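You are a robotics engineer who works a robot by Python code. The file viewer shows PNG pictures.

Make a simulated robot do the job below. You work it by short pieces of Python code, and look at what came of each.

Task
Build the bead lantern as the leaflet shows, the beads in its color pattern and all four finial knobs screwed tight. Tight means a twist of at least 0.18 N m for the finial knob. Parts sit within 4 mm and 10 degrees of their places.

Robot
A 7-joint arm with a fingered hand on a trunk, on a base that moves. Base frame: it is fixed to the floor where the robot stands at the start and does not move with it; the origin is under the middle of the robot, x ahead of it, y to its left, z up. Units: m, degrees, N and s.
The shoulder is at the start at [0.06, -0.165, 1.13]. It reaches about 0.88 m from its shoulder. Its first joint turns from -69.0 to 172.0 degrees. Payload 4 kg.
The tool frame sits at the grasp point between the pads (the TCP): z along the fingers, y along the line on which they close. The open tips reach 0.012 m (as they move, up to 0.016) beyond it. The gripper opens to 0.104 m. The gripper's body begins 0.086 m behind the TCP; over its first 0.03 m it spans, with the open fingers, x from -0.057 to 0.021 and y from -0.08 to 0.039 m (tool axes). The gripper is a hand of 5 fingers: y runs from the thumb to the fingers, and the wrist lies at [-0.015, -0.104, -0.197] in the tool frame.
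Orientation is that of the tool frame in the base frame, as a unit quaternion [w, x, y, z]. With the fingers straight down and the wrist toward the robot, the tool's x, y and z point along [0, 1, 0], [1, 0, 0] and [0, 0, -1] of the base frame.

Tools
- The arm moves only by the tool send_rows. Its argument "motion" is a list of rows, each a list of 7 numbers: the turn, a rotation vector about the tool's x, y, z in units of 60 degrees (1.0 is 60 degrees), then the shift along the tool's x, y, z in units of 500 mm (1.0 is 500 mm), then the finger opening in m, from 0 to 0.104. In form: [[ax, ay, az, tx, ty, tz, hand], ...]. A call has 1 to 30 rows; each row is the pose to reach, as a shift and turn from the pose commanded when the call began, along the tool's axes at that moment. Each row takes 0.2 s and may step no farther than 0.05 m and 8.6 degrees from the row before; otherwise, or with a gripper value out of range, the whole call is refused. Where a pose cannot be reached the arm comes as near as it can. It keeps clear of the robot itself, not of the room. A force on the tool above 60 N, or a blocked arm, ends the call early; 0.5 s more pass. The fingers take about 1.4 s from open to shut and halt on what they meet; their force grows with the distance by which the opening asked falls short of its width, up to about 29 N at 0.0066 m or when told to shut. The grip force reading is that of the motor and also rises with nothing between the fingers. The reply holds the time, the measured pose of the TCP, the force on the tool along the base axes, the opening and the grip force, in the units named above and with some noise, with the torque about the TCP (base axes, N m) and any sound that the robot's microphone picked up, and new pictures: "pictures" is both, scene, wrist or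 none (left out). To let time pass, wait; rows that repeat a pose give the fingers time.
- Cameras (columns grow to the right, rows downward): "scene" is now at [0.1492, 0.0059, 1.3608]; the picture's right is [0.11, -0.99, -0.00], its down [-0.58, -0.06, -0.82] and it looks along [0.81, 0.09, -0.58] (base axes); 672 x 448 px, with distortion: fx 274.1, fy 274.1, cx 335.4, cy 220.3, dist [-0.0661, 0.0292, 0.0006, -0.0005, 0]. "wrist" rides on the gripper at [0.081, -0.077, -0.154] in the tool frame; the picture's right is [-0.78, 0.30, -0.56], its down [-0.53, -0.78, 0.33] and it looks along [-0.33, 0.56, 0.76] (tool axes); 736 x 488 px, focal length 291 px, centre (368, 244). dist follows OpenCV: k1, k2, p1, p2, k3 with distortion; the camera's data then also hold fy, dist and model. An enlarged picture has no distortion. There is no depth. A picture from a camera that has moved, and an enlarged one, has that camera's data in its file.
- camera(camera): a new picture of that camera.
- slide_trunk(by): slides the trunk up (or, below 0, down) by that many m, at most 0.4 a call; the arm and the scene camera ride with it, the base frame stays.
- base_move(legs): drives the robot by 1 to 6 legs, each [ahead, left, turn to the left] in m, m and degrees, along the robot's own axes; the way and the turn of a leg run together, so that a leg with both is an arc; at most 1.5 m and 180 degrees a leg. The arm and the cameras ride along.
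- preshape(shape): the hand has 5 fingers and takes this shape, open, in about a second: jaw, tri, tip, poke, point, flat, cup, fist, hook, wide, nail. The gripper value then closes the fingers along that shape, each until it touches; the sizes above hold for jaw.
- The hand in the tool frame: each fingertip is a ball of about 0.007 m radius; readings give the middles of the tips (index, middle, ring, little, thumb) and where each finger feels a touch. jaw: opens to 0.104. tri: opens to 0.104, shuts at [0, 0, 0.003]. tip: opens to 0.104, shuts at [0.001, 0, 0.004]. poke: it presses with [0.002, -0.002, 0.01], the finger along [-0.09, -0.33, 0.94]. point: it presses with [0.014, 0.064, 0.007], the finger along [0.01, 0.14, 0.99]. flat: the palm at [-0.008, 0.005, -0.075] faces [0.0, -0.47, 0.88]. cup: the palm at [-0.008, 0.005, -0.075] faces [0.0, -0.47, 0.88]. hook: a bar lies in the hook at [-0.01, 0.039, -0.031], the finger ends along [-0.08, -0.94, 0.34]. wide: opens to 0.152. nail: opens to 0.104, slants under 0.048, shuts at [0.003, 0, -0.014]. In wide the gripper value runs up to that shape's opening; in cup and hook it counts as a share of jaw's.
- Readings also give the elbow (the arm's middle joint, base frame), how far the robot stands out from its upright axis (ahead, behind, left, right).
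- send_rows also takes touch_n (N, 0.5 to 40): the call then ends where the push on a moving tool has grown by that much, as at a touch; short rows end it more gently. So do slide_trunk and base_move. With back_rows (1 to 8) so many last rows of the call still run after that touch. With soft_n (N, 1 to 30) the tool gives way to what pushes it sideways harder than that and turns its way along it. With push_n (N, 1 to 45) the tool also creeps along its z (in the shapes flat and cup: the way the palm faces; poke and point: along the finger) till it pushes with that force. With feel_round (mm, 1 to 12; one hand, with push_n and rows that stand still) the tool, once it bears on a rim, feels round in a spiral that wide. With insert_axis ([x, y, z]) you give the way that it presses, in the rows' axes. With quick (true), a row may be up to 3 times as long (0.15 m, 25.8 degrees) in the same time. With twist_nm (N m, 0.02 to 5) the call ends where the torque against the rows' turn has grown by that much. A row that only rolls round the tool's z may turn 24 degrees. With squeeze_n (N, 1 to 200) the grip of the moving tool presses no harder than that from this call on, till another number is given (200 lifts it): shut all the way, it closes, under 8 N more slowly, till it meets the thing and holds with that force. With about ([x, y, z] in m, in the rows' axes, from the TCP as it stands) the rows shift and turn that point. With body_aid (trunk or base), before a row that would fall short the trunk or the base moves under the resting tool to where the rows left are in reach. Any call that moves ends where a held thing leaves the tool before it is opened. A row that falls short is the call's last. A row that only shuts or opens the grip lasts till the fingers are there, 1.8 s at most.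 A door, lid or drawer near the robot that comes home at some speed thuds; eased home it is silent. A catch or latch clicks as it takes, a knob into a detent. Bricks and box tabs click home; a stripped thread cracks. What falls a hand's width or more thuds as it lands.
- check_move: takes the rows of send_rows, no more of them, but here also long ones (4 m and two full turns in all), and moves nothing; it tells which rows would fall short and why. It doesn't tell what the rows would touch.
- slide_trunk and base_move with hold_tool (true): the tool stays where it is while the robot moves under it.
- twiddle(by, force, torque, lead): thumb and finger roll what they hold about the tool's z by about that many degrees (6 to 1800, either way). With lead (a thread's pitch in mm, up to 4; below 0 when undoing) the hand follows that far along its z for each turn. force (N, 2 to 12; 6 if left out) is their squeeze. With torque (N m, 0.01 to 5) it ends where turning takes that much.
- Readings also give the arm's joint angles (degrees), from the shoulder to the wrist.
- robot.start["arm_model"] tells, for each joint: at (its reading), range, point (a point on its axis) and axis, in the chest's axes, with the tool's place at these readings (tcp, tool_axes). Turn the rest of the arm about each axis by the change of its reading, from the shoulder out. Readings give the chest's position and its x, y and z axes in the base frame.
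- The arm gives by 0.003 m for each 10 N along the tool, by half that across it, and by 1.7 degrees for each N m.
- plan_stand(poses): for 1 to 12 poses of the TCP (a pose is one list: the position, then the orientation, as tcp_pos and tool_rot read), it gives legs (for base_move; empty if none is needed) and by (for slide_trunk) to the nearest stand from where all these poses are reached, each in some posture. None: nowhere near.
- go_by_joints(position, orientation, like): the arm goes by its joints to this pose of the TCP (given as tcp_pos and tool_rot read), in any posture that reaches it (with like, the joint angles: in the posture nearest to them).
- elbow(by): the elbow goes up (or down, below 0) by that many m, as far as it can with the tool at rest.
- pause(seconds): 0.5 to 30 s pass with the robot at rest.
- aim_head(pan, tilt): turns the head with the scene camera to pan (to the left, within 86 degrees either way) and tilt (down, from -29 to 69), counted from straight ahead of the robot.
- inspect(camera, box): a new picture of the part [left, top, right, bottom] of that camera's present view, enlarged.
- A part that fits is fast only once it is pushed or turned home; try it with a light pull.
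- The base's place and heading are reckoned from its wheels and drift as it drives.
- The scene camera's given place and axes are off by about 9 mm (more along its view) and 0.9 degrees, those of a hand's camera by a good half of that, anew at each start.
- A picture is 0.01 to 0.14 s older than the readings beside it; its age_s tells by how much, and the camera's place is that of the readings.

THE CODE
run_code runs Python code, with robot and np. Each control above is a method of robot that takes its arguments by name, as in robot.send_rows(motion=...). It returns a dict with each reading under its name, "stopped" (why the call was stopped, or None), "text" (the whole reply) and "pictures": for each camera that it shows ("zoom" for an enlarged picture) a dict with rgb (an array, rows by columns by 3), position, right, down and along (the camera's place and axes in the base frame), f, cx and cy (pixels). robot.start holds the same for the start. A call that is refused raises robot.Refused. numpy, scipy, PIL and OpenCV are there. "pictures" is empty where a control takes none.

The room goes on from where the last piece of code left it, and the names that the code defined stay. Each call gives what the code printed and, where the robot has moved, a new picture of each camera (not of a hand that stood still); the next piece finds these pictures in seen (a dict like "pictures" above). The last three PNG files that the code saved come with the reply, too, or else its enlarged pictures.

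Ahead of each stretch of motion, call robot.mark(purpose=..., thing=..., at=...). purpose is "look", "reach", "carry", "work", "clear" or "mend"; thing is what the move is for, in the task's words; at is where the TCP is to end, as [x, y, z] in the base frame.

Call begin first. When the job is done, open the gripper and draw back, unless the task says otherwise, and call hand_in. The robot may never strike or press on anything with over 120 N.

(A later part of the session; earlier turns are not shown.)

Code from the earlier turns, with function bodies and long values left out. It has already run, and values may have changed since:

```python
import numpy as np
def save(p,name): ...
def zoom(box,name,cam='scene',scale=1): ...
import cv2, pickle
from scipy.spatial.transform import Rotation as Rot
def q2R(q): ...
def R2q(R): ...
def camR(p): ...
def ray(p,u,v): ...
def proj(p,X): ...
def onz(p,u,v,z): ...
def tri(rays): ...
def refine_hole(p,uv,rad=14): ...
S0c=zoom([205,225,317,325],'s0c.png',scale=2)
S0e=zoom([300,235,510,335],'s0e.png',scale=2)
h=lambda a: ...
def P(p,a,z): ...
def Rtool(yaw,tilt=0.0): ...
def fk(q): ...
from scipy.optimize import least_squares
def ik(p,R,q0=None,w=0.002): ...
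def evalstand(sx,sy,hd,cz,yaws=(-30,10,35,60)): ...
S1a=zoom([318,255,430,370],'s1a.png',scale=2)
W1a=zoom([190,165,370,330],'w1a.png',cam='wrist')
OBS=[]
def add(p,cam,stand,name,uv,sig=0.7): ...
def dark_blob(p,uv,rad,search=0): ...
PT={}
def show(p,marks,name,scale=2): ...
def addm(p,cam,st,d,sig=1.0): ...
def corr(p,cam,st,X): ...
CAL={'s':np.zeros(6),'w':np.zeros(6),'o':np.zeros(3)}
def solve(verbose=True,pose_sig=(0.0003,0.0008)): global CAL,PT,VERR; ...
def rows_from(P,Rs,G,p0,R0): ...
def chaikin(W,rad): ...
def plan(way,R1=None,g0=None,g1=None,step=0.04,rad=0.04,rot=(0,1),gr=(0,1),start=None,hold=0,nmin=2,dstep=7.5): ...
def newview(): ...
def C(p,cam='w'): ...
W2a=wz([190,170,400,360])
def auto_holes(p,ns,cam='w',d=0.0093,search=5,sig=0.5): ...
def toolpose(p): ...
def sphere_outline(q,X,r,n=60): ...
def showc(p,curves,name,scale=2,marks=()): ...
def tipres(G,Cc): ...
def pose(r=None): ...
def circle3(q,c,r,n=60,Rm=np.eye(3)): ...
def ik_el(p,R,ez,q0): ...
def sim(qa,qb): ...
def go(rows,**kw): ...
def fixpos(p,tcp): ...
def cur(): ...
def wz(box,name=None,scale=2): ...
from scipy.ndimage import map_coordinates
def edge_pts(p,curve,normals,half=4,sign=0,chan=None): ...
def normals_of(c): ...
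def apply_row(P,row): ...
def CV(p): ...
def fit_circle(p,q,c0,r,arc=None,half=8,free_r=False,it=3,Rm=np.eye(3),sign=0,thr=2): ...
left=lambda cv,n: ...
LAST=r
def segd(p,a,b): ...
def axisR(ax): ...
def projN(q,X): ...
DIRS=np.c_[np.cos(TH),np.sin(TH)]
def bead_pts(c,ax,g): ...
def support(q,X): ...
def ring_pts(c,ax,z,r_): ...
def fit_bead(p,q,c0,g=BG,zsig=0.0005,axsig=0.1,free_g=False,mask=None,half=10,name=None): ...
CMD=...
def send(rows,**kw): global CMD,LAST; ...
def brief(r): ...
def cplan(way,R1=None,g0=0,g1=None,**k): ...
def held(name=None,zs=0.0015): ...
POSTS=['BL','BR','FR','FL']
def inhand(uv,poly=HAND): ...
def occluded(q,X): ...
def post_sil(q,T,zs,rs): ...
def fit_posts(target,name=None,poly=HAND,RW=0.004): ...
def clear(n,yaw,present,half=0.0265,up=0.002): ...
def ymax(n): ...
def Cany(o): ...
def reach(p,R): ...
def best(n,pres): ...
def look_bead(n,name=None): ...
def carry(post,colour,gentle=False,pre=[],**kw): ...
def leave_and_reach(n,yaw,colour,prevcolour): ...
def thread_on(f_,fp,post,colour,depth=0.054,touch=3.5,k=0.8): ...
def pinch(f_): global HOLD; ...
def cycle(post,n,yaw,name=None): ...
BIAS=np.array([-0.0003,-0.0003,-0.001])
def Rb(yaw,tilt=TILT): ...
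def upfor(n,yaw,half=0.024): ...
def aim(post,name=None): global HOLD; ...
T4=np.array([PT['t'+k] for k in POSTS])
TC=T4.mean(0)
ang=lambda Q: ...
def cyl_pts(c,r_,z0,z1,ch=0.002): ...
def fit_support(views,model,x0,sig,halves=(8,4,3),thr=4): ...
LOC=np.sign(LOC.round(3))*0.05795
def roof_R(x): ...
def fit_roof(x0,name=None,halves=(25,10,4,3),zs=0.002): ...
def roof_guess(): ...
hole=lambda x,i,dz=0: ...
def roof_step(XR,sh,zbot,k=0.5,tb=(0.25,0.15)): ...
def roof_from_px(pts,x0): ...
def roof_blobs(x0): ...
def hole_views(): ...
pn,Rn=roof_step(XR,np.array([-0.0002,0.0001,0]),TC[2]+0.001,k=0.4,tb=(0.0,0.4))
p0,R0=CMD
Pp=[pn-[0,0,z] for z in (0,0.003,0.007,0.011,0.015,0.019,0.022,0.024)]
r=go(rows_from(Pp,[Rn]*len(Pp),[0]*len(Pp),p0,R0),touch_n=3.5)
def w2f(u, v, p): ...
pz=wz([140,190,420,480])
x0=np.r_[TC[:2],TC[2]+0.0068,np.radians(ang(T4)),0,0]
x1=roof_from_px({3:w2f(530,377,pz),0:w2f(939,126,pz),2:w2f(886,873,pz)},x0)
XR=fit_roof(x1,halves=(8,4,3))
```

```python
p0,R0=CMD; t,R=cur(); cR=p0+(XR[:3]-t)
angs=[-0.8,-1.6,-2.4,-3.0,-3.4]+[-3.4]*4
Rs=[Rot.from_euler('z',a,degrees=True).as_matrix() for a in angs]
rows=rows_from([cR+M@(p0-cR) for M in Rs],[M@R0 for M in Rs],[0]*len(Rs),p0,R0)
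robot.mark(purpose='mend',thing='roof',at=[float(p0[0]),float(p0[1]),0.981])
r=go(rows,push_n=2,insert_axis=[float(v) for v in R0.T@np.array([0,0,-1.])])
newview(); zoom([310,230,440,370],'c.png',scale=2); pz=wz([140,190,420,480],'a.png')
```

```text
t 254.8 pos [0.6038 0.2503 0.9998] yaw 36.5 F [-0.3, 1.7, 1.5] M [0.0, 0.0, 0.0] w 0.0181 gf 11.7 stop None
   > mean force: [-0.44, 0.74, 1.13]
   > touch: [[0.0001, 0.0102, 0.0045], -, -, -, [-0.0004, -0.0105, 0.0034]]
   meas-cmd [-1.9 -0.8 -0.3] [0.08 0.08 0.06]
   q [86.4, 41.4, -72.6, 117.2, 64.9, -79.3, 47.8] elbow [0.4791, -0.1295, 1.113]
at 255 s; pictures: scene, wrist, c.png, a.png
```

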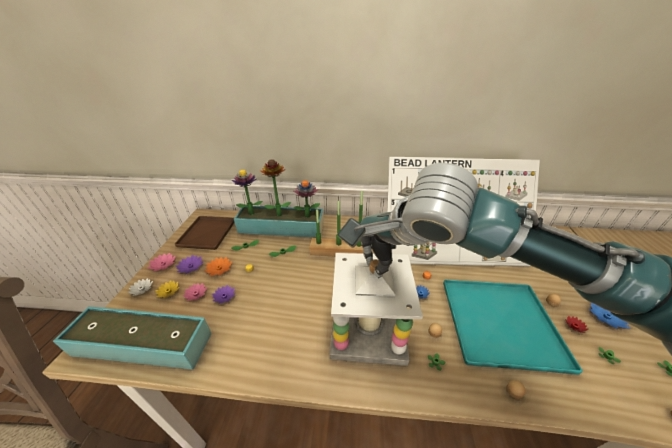

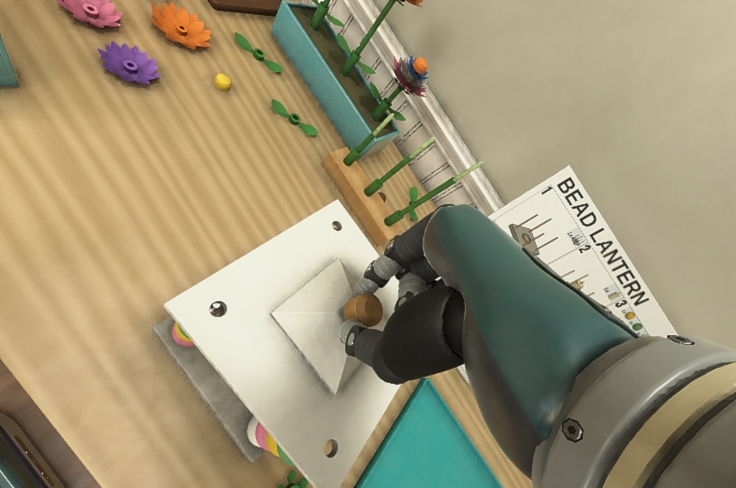

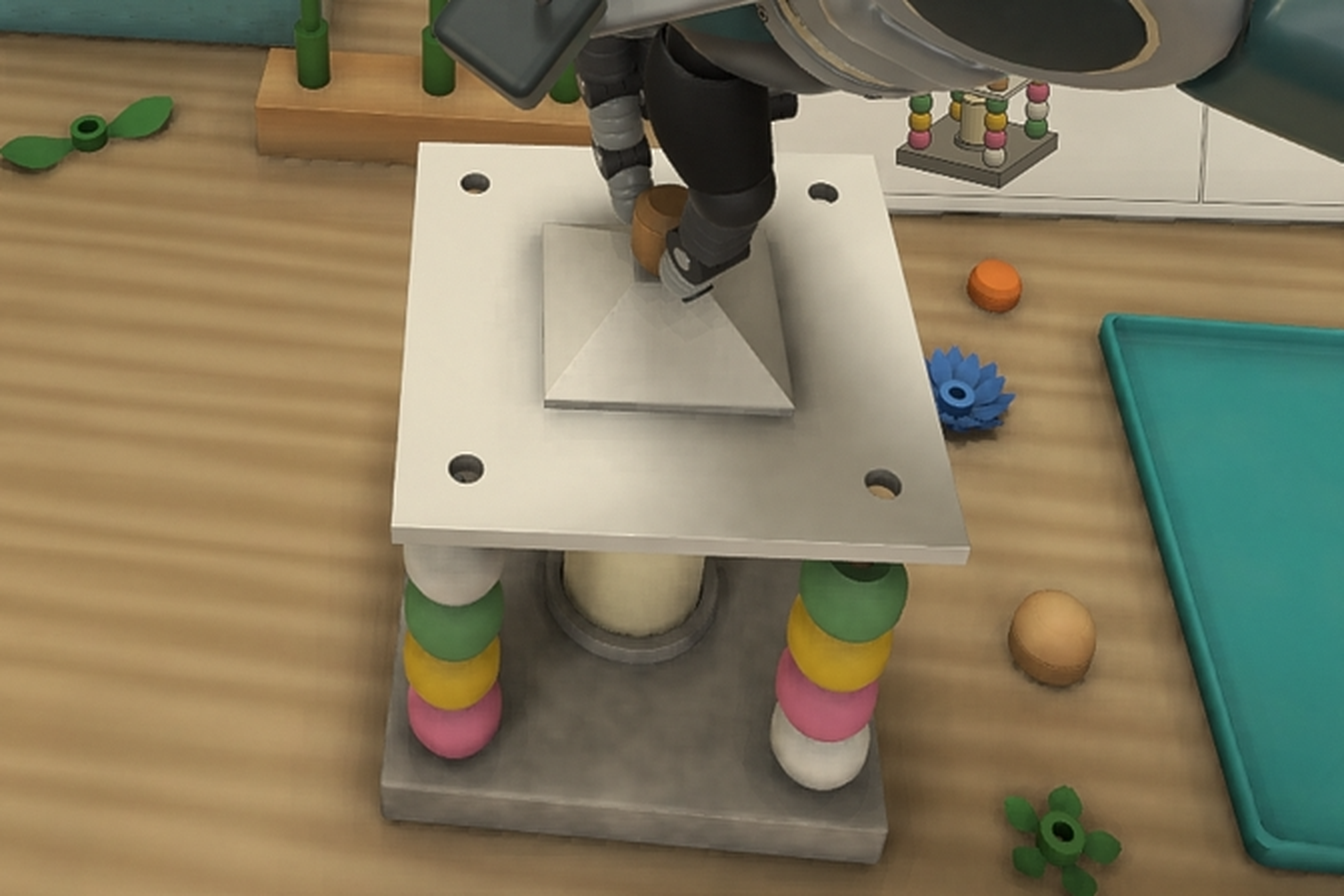

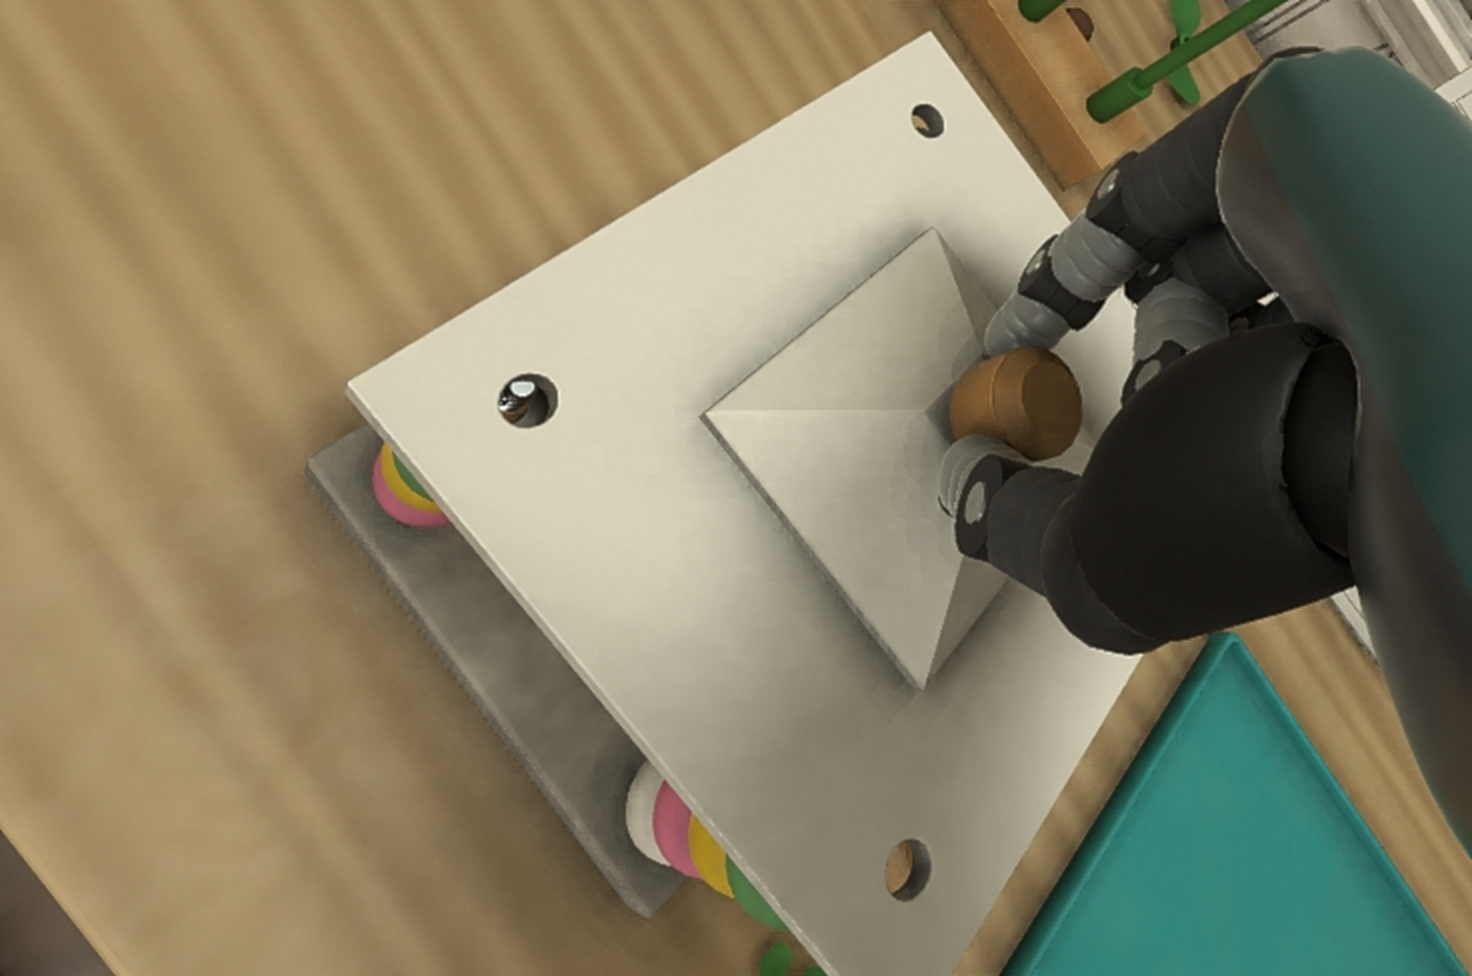

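```python
x1=roof_from_px({3:w2f(528,400,pz),0:w2f(927,120,pz),2:w2f(908,869,pz)},x0); XR=fit_roof(x1,halves=(8,4,3))
def report(XR):
    for i,k in enumerate(POSTS): print('  ',k,'hole bottom - tip',((XR[:3]+roof_R(XR)@(LOC[i]-[0,0,0.0068])-PT['t'+k])*1e3).round(1))
report(XR); print(LAST['fingertips'])
p0,R0=CMD; d=np.r_[np.clip(TC[:2]-[0.0003,0.0003]-XR[:2],-0.001,0.001),0.0015]; print(d)
r=go(rows_from([p0+d]*2,[R0]*2,[0]*2,p0,R0)); print(r['fingertips'])
newview(); x1=roof_blobs(np.r_[TC[:2],TC[2]+0.009,np.radians(ang(T4)),0,0]); x1[4:]=0; XR=fit_roof(x1,halves=(22,8,4,3)); report(XR); hole_views()
```

```text
roof [0.6056 0.2479 0.9579] yaw 13.17 tilt [ 0.13 -0.06] holes [0, 2, 3] 213 222
   BL hole bottom - tip [-3.7  1.2  1.4]
   BR hole bottom - tip [1.9 2.3 1.4]
   FR hole bottom - tip [ 3.  -3.3  1.2]
   FL hole bottom - tip [-2.6 -4.3  1.3]
[[0.0009, 0.0146, 0.0031], [-0.0079, -0.0029, -0.0594], [-0.0249, -0.0043, -0.0656], [-0.0377, -0.0052, -0.0701], [-0.0011, -0.0157, 0.0021]]
[7.08140312e-05 7.45839541e-04 1.50000000e-03]
t 255.4 pos [0.604  0.2503 1.0014] yaw 36.4 F [0.1, 0.2, -0.8] M [0.0, 0.0, 0.01] w 0.0181 gf 12.2 stop None
   > touch: [[0.0002, 0.0098, 0.0041], -, -, -, [-0.0008, -0.0109, 0.0033]]
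   meas-cmd [-1.7 -1.6 -0.2] [-0.03  0.17 -0.08]
   q [86.5, 41.2, -72.5, 117.1, 65.1, -79.5, 47.8] elbow [0.476, -0.1281, 1.1129]
[[0.0009, 0.0146, 0.0031], [-0.0079, -0.0029, -0.0594], [-0.0249, -0.0043, -0.0656], [-0.0377, -0.0052, -0.0701], [0.0, -0.0163, 0.002]]
roof [0.6051 0.2484 0.9591] yaw 10.44 tilt [0.75 0.48] holes [0, 2, 3] 197 222
   BL hole bottom - tip [-1.  -0.3  2.9]
   BR hole bottom - tip [-0.9 -0.3  1.4]
   FR hole bottom - tip [-0.9 -0.5  2. ]
   FL hole bottom - tip [-1.1 -0.5  3.6]
at 255 s; pictures: scene, wrist, a.png, b.png
```

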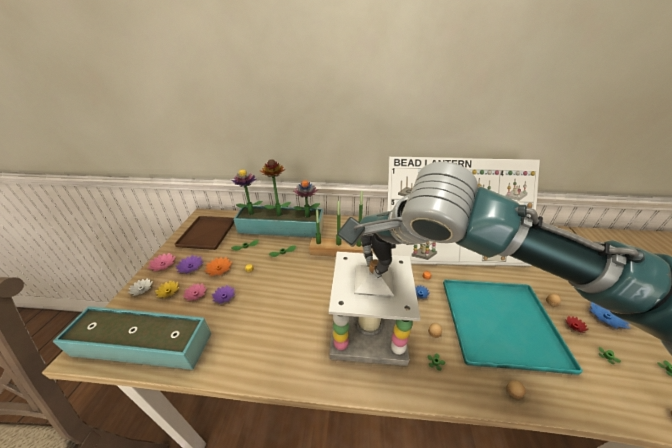

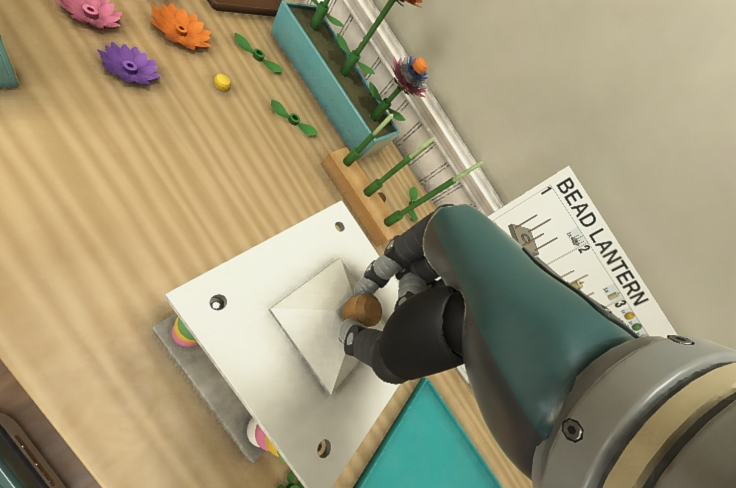

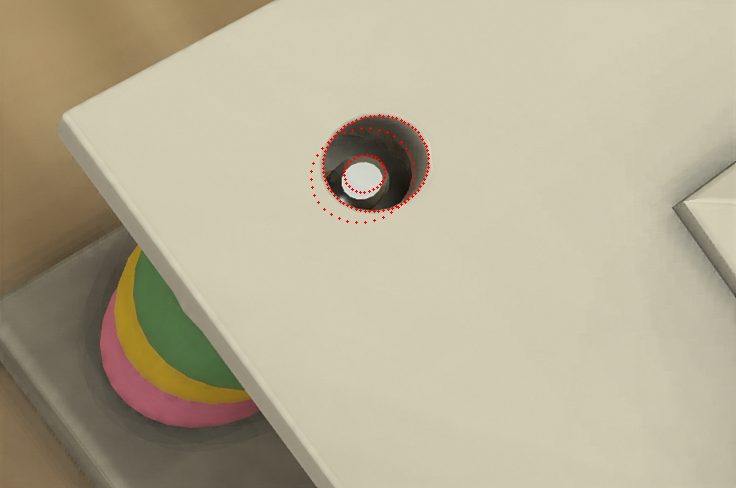

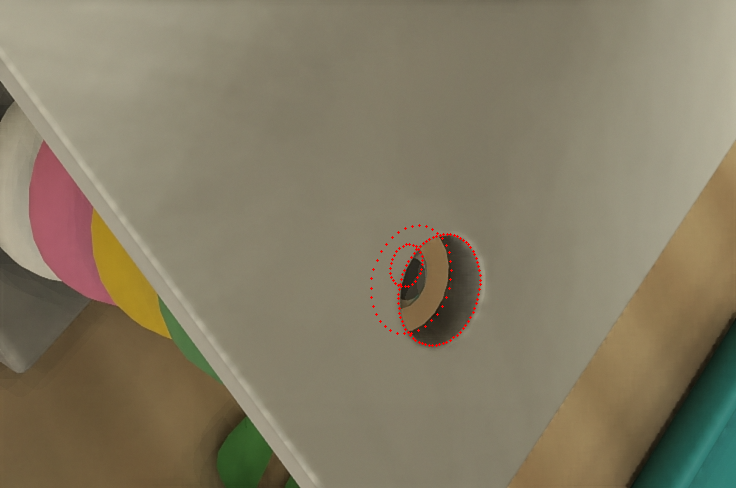

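```python
p0,R0=CMD
robot.mark(purpose='carry',thing='roof',at=[float(p0[0]),float(p0[1]),0.981])
Pp=[p0-[0,0,z] for z in (0.005,0.010,0.014,0.018,0.021,0.024)]
r=go(rows_from(Pp,[R0]*len(Pp),[0]*len(Pp),p0,R0),touch_n=3.5)
newview(); zoom([310,230,440,370],'c.png',scale=2); pz=wz([140,190,420,480],'a.png')
```

```text
t 257.4 pos [0.6046 0.2506 0.9806] yaw 36.5 F [1.0, -0.1, -1.4] M [0.0, -0.03, 0.0] w 0.0182 gf 11.9 stop stopped in row 6: the force on the tool changed by as much as was asked; the commanded pose now lies on the row's line, as far along as the tool got
   > touch: [[-0.0007, 0.0096, 0.0039], -, -, -, [-0.0006, -0.0111, 0.0028]]
   meas-cmd [-1.1 -1.2  0. ] [-0.03  0.16  0.06]
   q [84.2, 41.5, -73.5, 117.7, 62.4, -78.0, 48.3] elbow [0.4727, -0.1343, 1.1022]
at 257 s; pictures: scene, wrist, c.png, a.png
```

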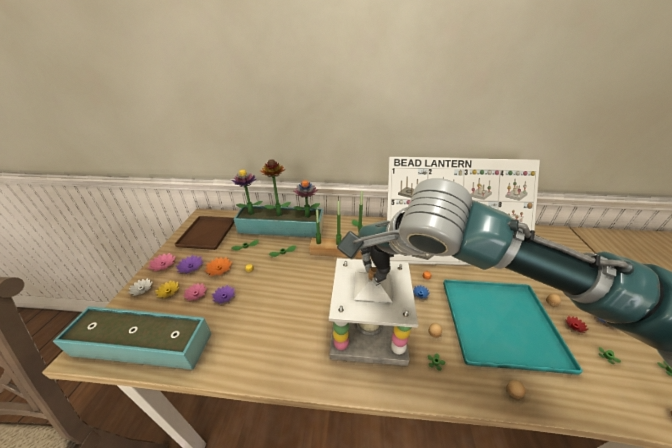

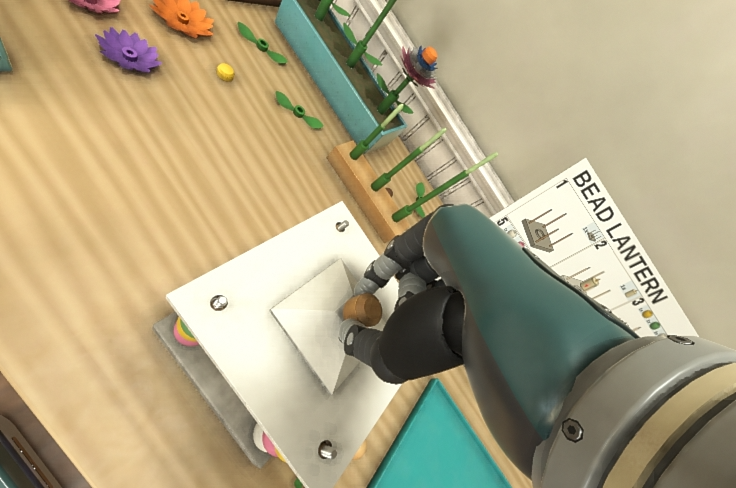

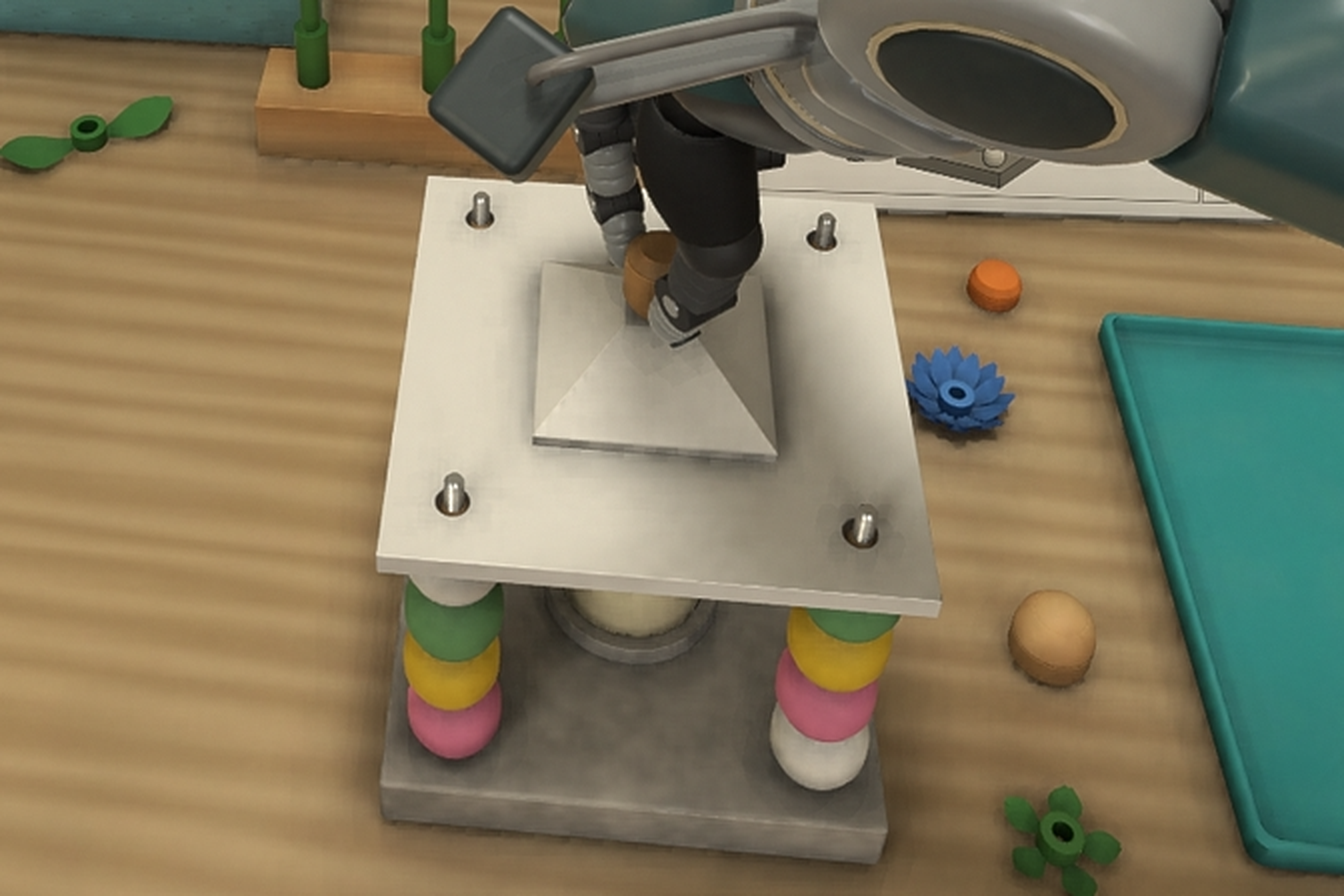

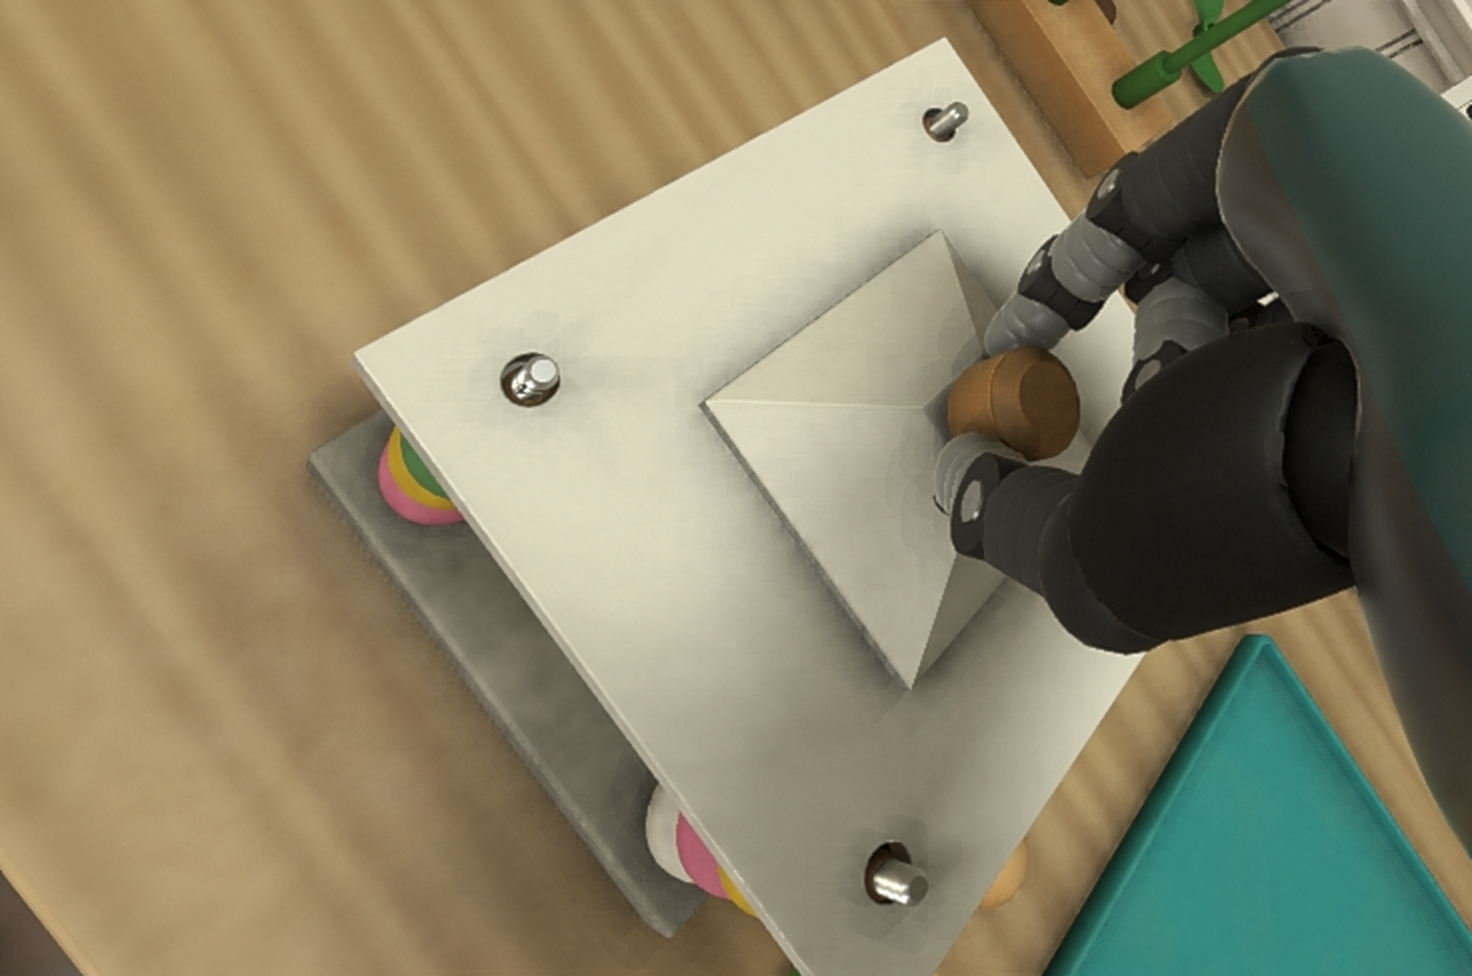

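```python
allp={}
for o in OBS: allp[id(o[0])]=o
P9=[o[0] for o in allp.values() if o[1]=='w' and o[0].get('vid')==9]; print([(p['f'],p['cx'],p['cy']) for p in P9])
ZT=0.800
def knob_pts(c,g,ax=(0,0)):
    R_,H_,h1,F_=g
    a=np.linspace(0,1,12); am=np.arccos(F_/R_); th=a*am
    prof=[(R_,0.0)]+[(R_*np.cos(t_),h1+(H_-h1)*np.sin(t_)/np.sin(am)) for t_ in th]
    X=np.concatenate([np.c_[r_*DIRS,np.full(72,z)] for r_,z in prof])
    return np.array(c)+X@axisR(ax).T
qs=corr(S0e,'s',0,CAL)
KN={k:onz(qs,u/2,v/2,ZT+0.012) for k,(u,v) in {'k1':(122,433),'k2':(473,646),'k3':(1171,629),'k4':(760,222)}.items()}; print(KN)
pK=[p for p in P9 if abs(p['f']-790)<15][0]
v1=[(pK,CV(pK)),(W1a,C(W1a)),(W2a,CV(W2a)),(S1a,C(S1a,'s')),(S0c,corr(S0c,'s',0,CAL))]
x,a,b=fit_support(v1,lambda x:knob_pts([x[0],x[1],x[6]],x[2:6]),[KN['k1'][0],KN['k1'][1],0.0135,0.027,0.009,0.004,ZT],[0.003,0.003,0.002,0.005,0.003,0.002,0.001],halves=(12,6,3,3),thr=2.5); print(x.round(4),a,b)
KG=x[2:6]; KN['k1']=np.r_[x[:2],x[6]]
showc(pK,[support(CV(pK),knob_pts(KN['k1'],KG))[0]],'a.png')
showc(S1a,[support(C(S1a,'s'),knob_pts(KN['k1'],KG))[0]],'b.png')
```

```text
[(1014.1, 395.9, 48.8), (507.0, 416.8, 111.5), (788.7, 701.5, 498.8)]
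{'k1': array([0.63223557, 0.10307029, 0.812     ]), 'k2': array([ 0.54302486, -0.04269862,  0.812     ]), 'k3': array([ 0.57650173, -0.301307  ,  0.812     ]), 'k4': array([ 0.79432788, -0.18318391,  0.812     ])}
[0.635  0.1032 0.0137 0.0253 0.0133 0.0047 0.7982] 249 366
at 257 s; pictures: a.png, b.png
```

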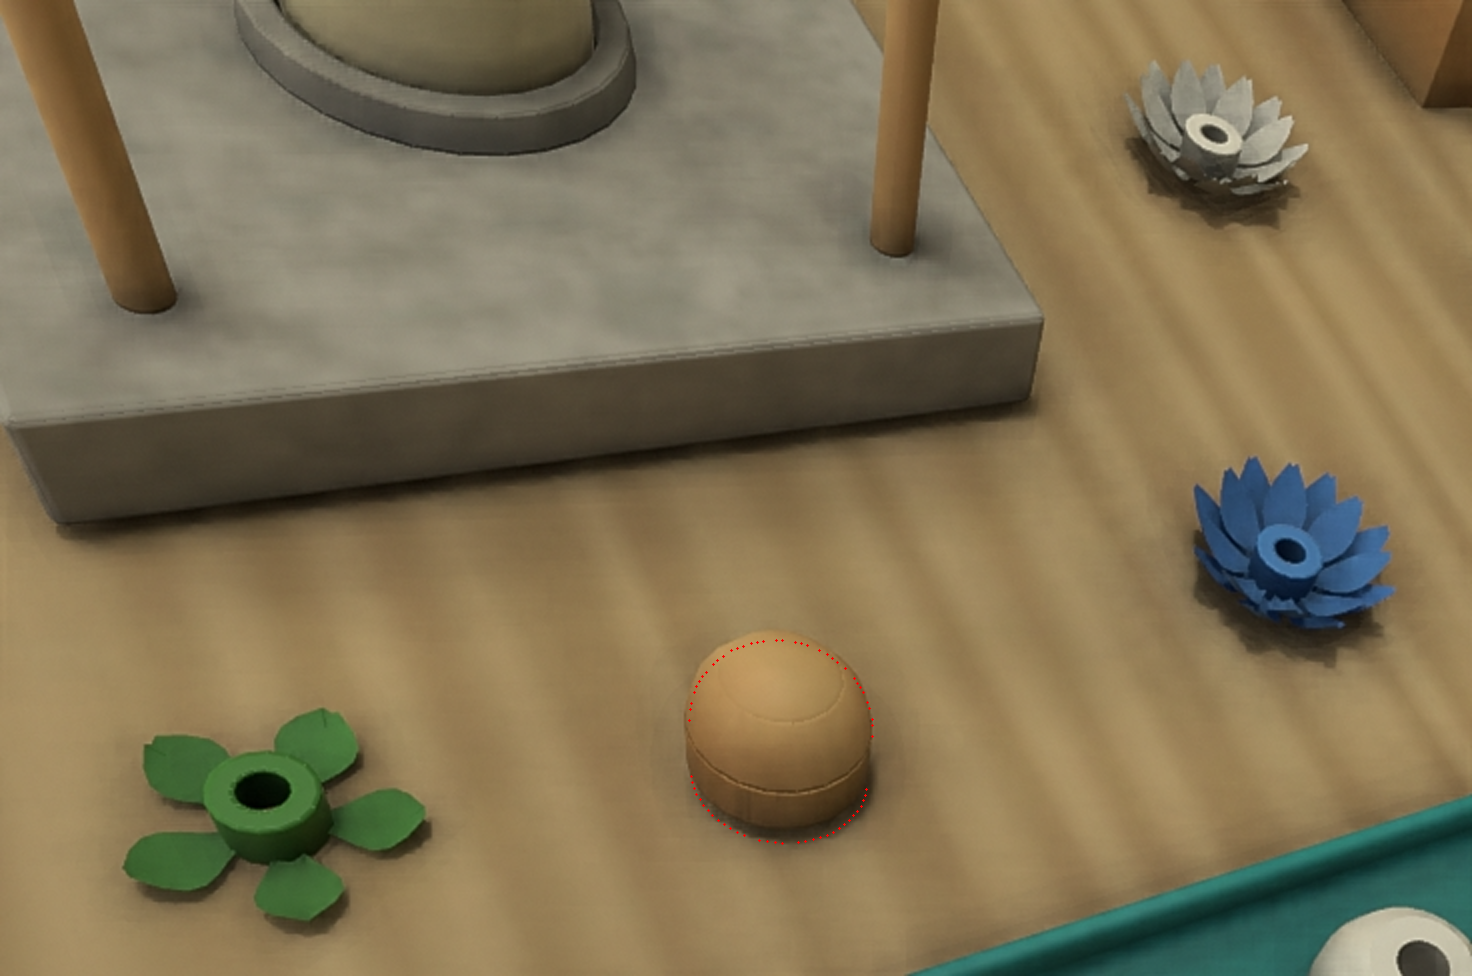

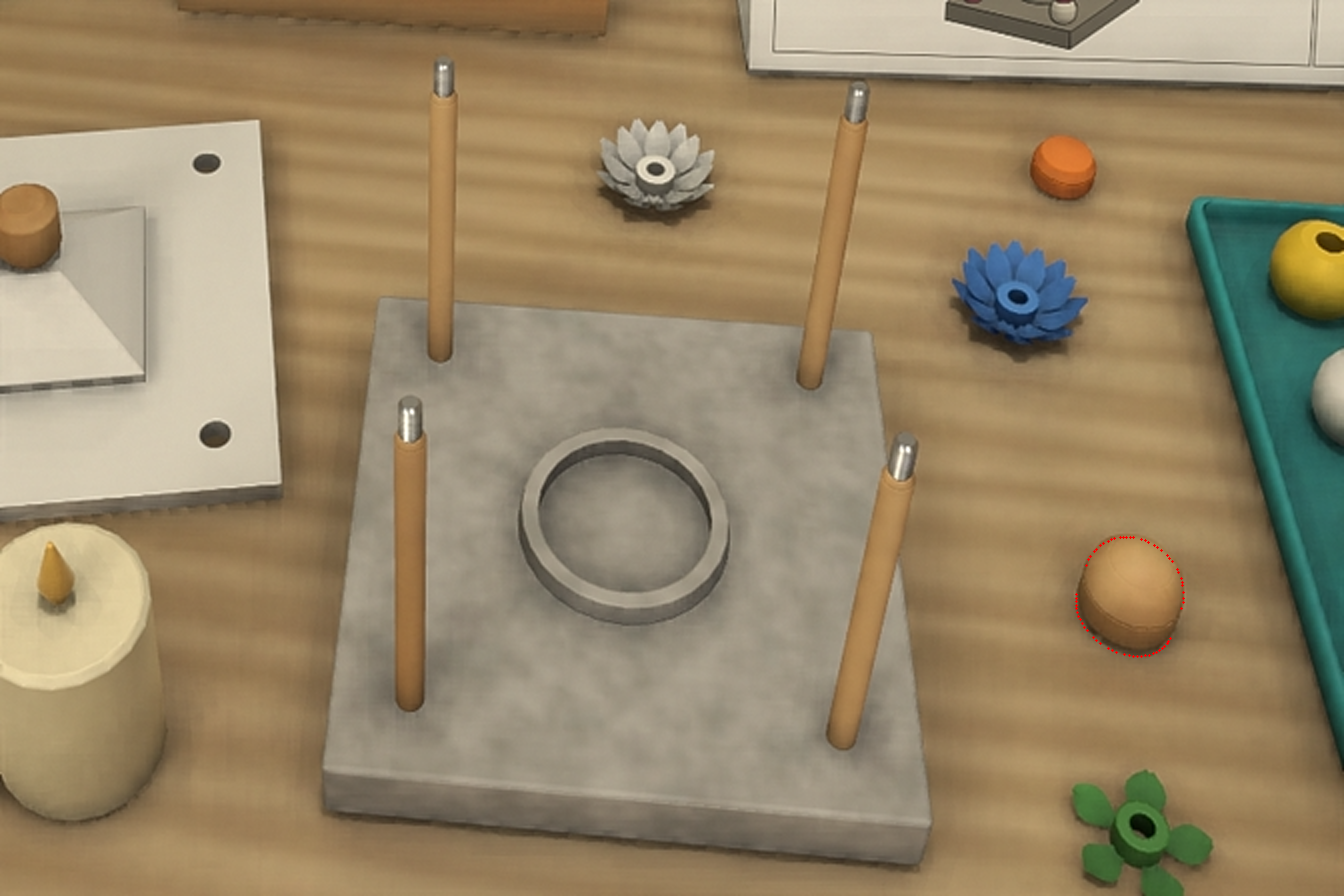

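```python
PINK=np.array([0.0002,-0.0007,0.0035]); GH=0.0115
def knob_tcp(k,yaw): return np.r_[KN[k][:2],0.8005+GH]-Rtool(yaw)@PINK-BIAS
p0=CMD[0]
robot.mark(purpose='clear',thing='roof',at=[float(p0[0]),float(p0[1]),1.02])
send([[0,0,0,0,0,0,0.038]])
tg=knob_tcp('k1',45)
robot.mark(purpose='reach',thing='finial knob',at=[float(v) for v in tg])
r=go(cplan([np.r_[p0[:2],1.025],np.r_[tg[0],tg[1]-0.005,1.01],tg+[0,0,0.036]],Rtool(45),0.038,0.04,rad=[0.018,0.04],rot=(0.1,0.6),step=0.035))
newview(); Wk=wz([280,260,400,370]); q=C(Wk)
showc(Wk,[support(q,knob_pts(np.r_[KN['k1'][:2],0.8005],[0.0133,0.026,0.01,0.004]))[0]],'a.png')
zoom([310,230,470,380],'c.png',scale=2)
```

```text
t 259.1 pos [0.6046 0.2504 0.9801] yaw 36.5 F [-0.1, -0.2, 0.1] M [-0.01, 0.02, 0.0] w 0.0391 gf 0.0 stop None
   > mean force: [0.0, 0.22, 0.21]
   meas-cmd [-1.1 -1.4 -0.5] [-0.02  0.14  0.04]
t 262.0 pos [0.6346 0.1024 0.8514] yaw 44.7 F [-0.7, -0.6, -0.8] M [0.02, 0.0, 0.02] w 0.0405 gf 0.1 stop None
   meas-cmd [-1.3 -1.4 -1.1] [-0.03 -0.01 -0.26]
   q [65.8, 64.5, -73.7, 112.8, 69.3, -52.7, 15.0] elbow [0.3759, -0.2362, 1.0623]
at 262 s; pictures: scene, wrist, a.png, c.png
```

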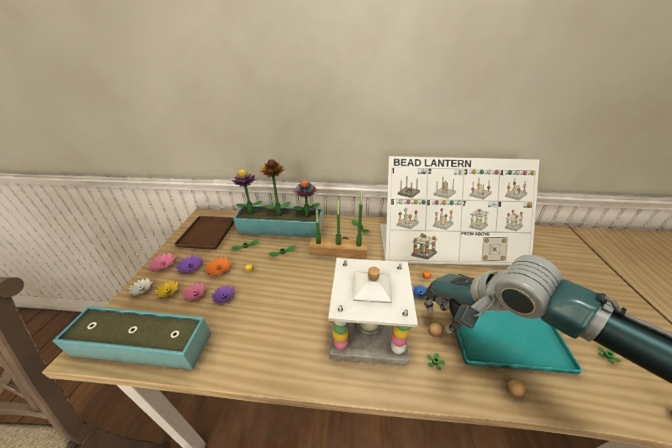

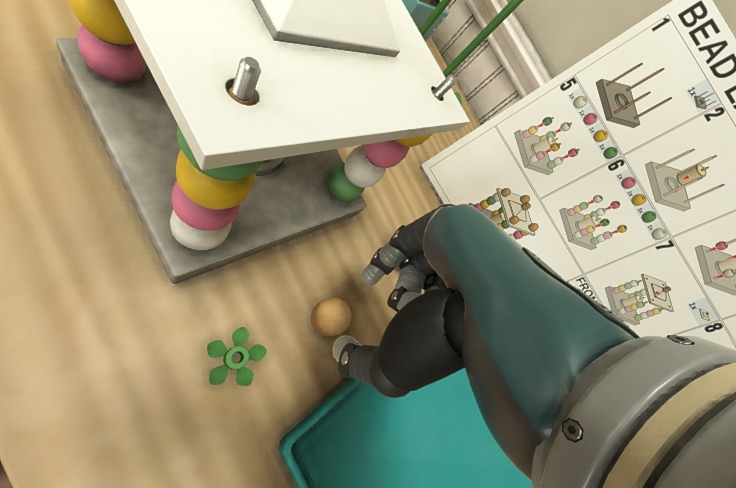

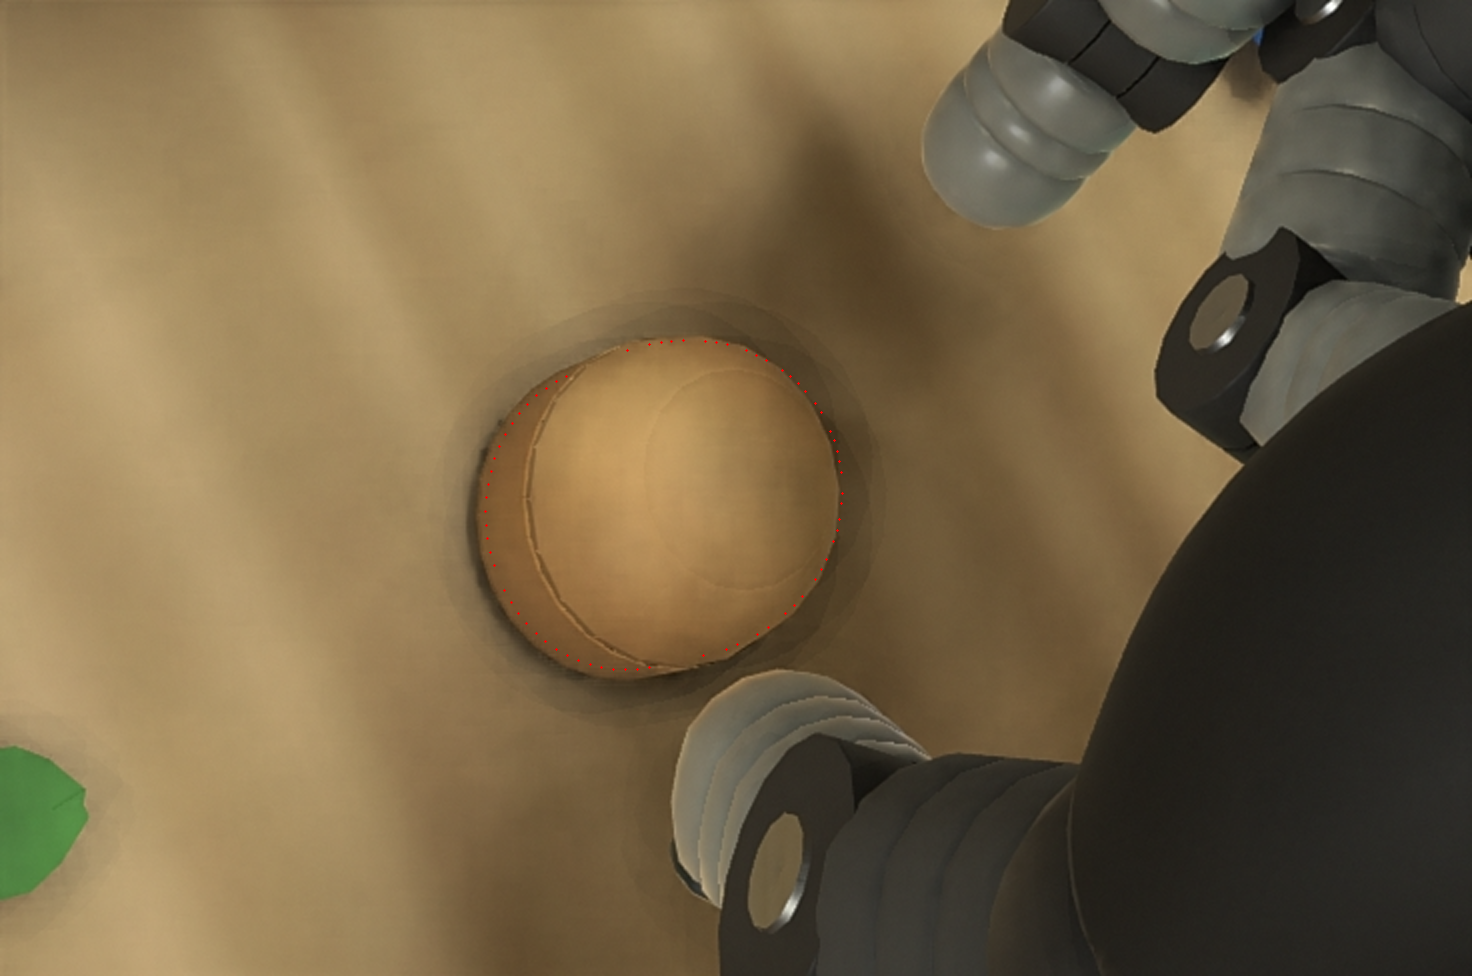

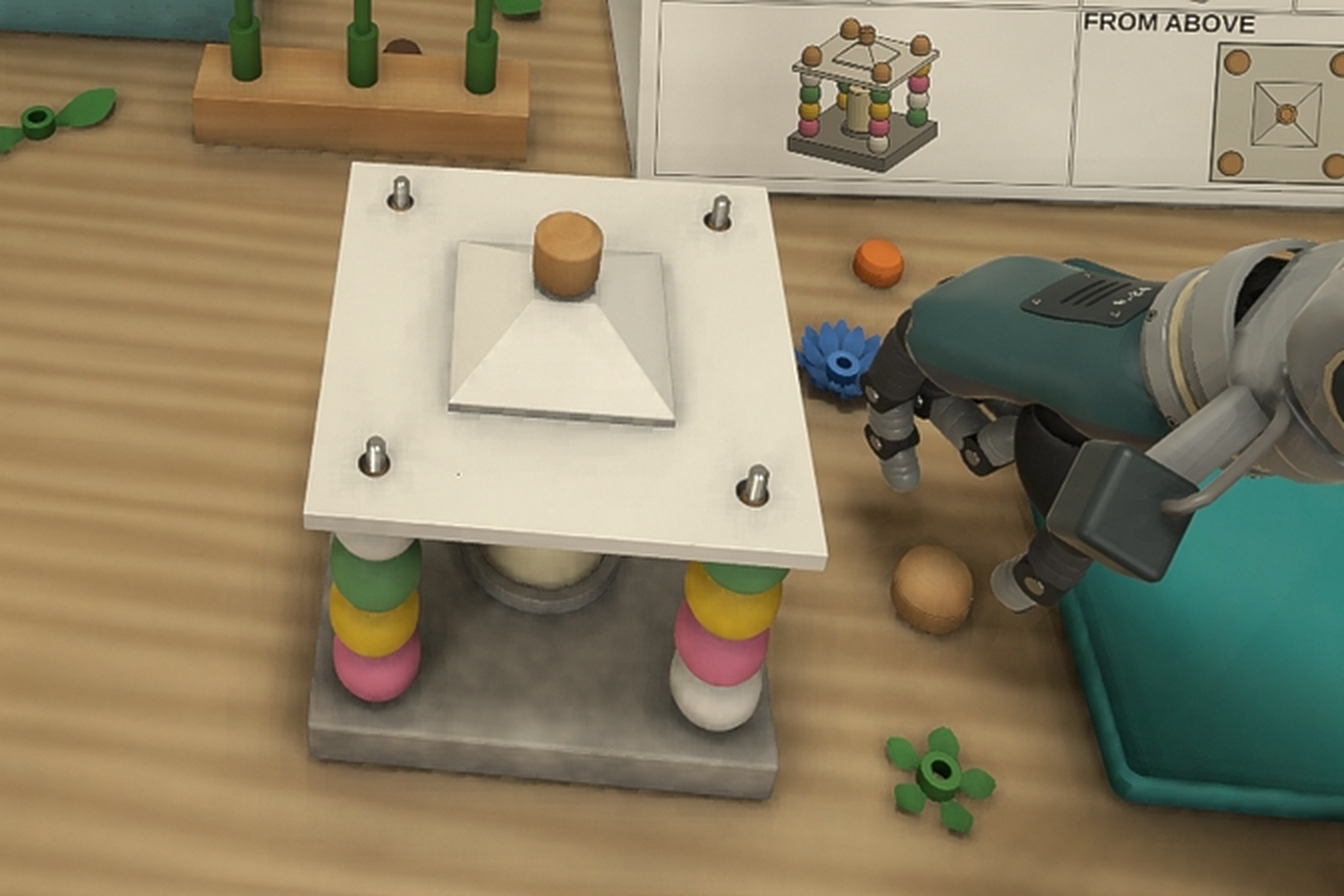

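```python
Wt=wz([185,35,309,117],'b.png'); qt=C(Wt)
T=PT['tFR']; v=qt['position'][:2]-T[:2]; v/=np.linalg.norm(v)
zs=np.arange(T[2]-0.013,T[2]+0.001,0.00005); prof=0
for a in (-0.5,-0.25,0,0.25,0.5):
    d_=Rot.from_euler('z',a).apply(np.r_[v,0])*0.003
    uv=projN(qt,np.c_[np.tile(T[:2]+d_[:2],(len(zs),1)),zs])-0.5
    pr=map_coordinates(Wt['rgb'].astype(float).mean(2),[uv[:,1],uv[:,0]],order=1); pr=pr-cv2.GaussianBlur(pr[:,None],(1,61),15)[:,0]
    F=np.abs(np.fft.rfft(pr[40:230]*np.hanning(190),4096)); fr=np.fft.rfftfreq(4096,0.05); m=fr>0.5; print('pitch mm',round(1/fr[m][F[m].argmax()],2))
# knob outline points picked by eye (2x picture): base arc, seam arc, dome outline
base=np.array([(530,388),(497,432),(480,480),(478,530),(492,585),(530,645),(580,672),(625,679)])/2
seam=np.array([(580,372),(550,405),(531,455),(528,500),(536,555),(570,615),(615,650),(655,665)])/2
dome=np.array([(650,338),(700,337),(750,349),(795,383),(826,425),(838,480),(836,540),(815,585),(770,630),(720,657)])/2
cap=np.array([(646,470),(670,395),(735,368),(665,550),(735,590),(785,582)])/2
def dist_curve(pts,uv):
    out=[]
    c=uv.mean(0)
    for p_ in pts:
        d=[segd(p_,uv[i],uv[(i+1)%len(uv)]) if np.linalg.norm(uv[i]-uv[(i+1)%len(uv)])>1e-9 else 1e9 for i in range(len(uv))]; i=int(np.argmin(d))
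        out.append(d[i]*np.sign(cv2.pointPolygonTest(uv.astype(np.float32),(float(p_[0]),float(p_[1])),False)))
    return np.array(out)
def fk_(x):
    c=np.r_[x[:2],0.8003]; R_,H_,h1,F_=x[2:6]
    return np.r_[dist_curve(base,projN(q,ring_pts(c,(0,0),0,R_))),dist_curve(seam,projN(q,ring_pts(c,(0,0),h1,R_))),dist_curve(dome,support(q,knob_pts(c,x[2:6]))[0]),dist_curve(cap,projN(q,ring_pts(c,(0,0),x[6],x[7]))),(x[5]-0.004)/0.002,(x[3]-0.027)/0.004]
s=least_squares(fk_,[*KN['k1'][:2],0.0135,0.026,0.01,0.004,0.023,0.009],x_scale=1e-3,diff_step=None); print(s.x.round(4),np.abs(s.fun).max())
KG=s.x[2:6]; kc=np.r_[s.x[:2],0.8003]
showc(Wk,[support(q,knob_pts(kc,KG))[0],projN(q,ring_pts(kc,(0,0),KG[2],KG[0]))],'a.png')
```

```text
pitch mm 1.01
pitch mm 1.01
pitch mm 1.0
pitch mm 1.0
pitch mm 0.99
[0.6347 0.1032 0.0139 0.025  0.0103 0.0043 0.0222 0.0091] 1.4918184057241681
at 262 s; pictures: b.png, a.png
```

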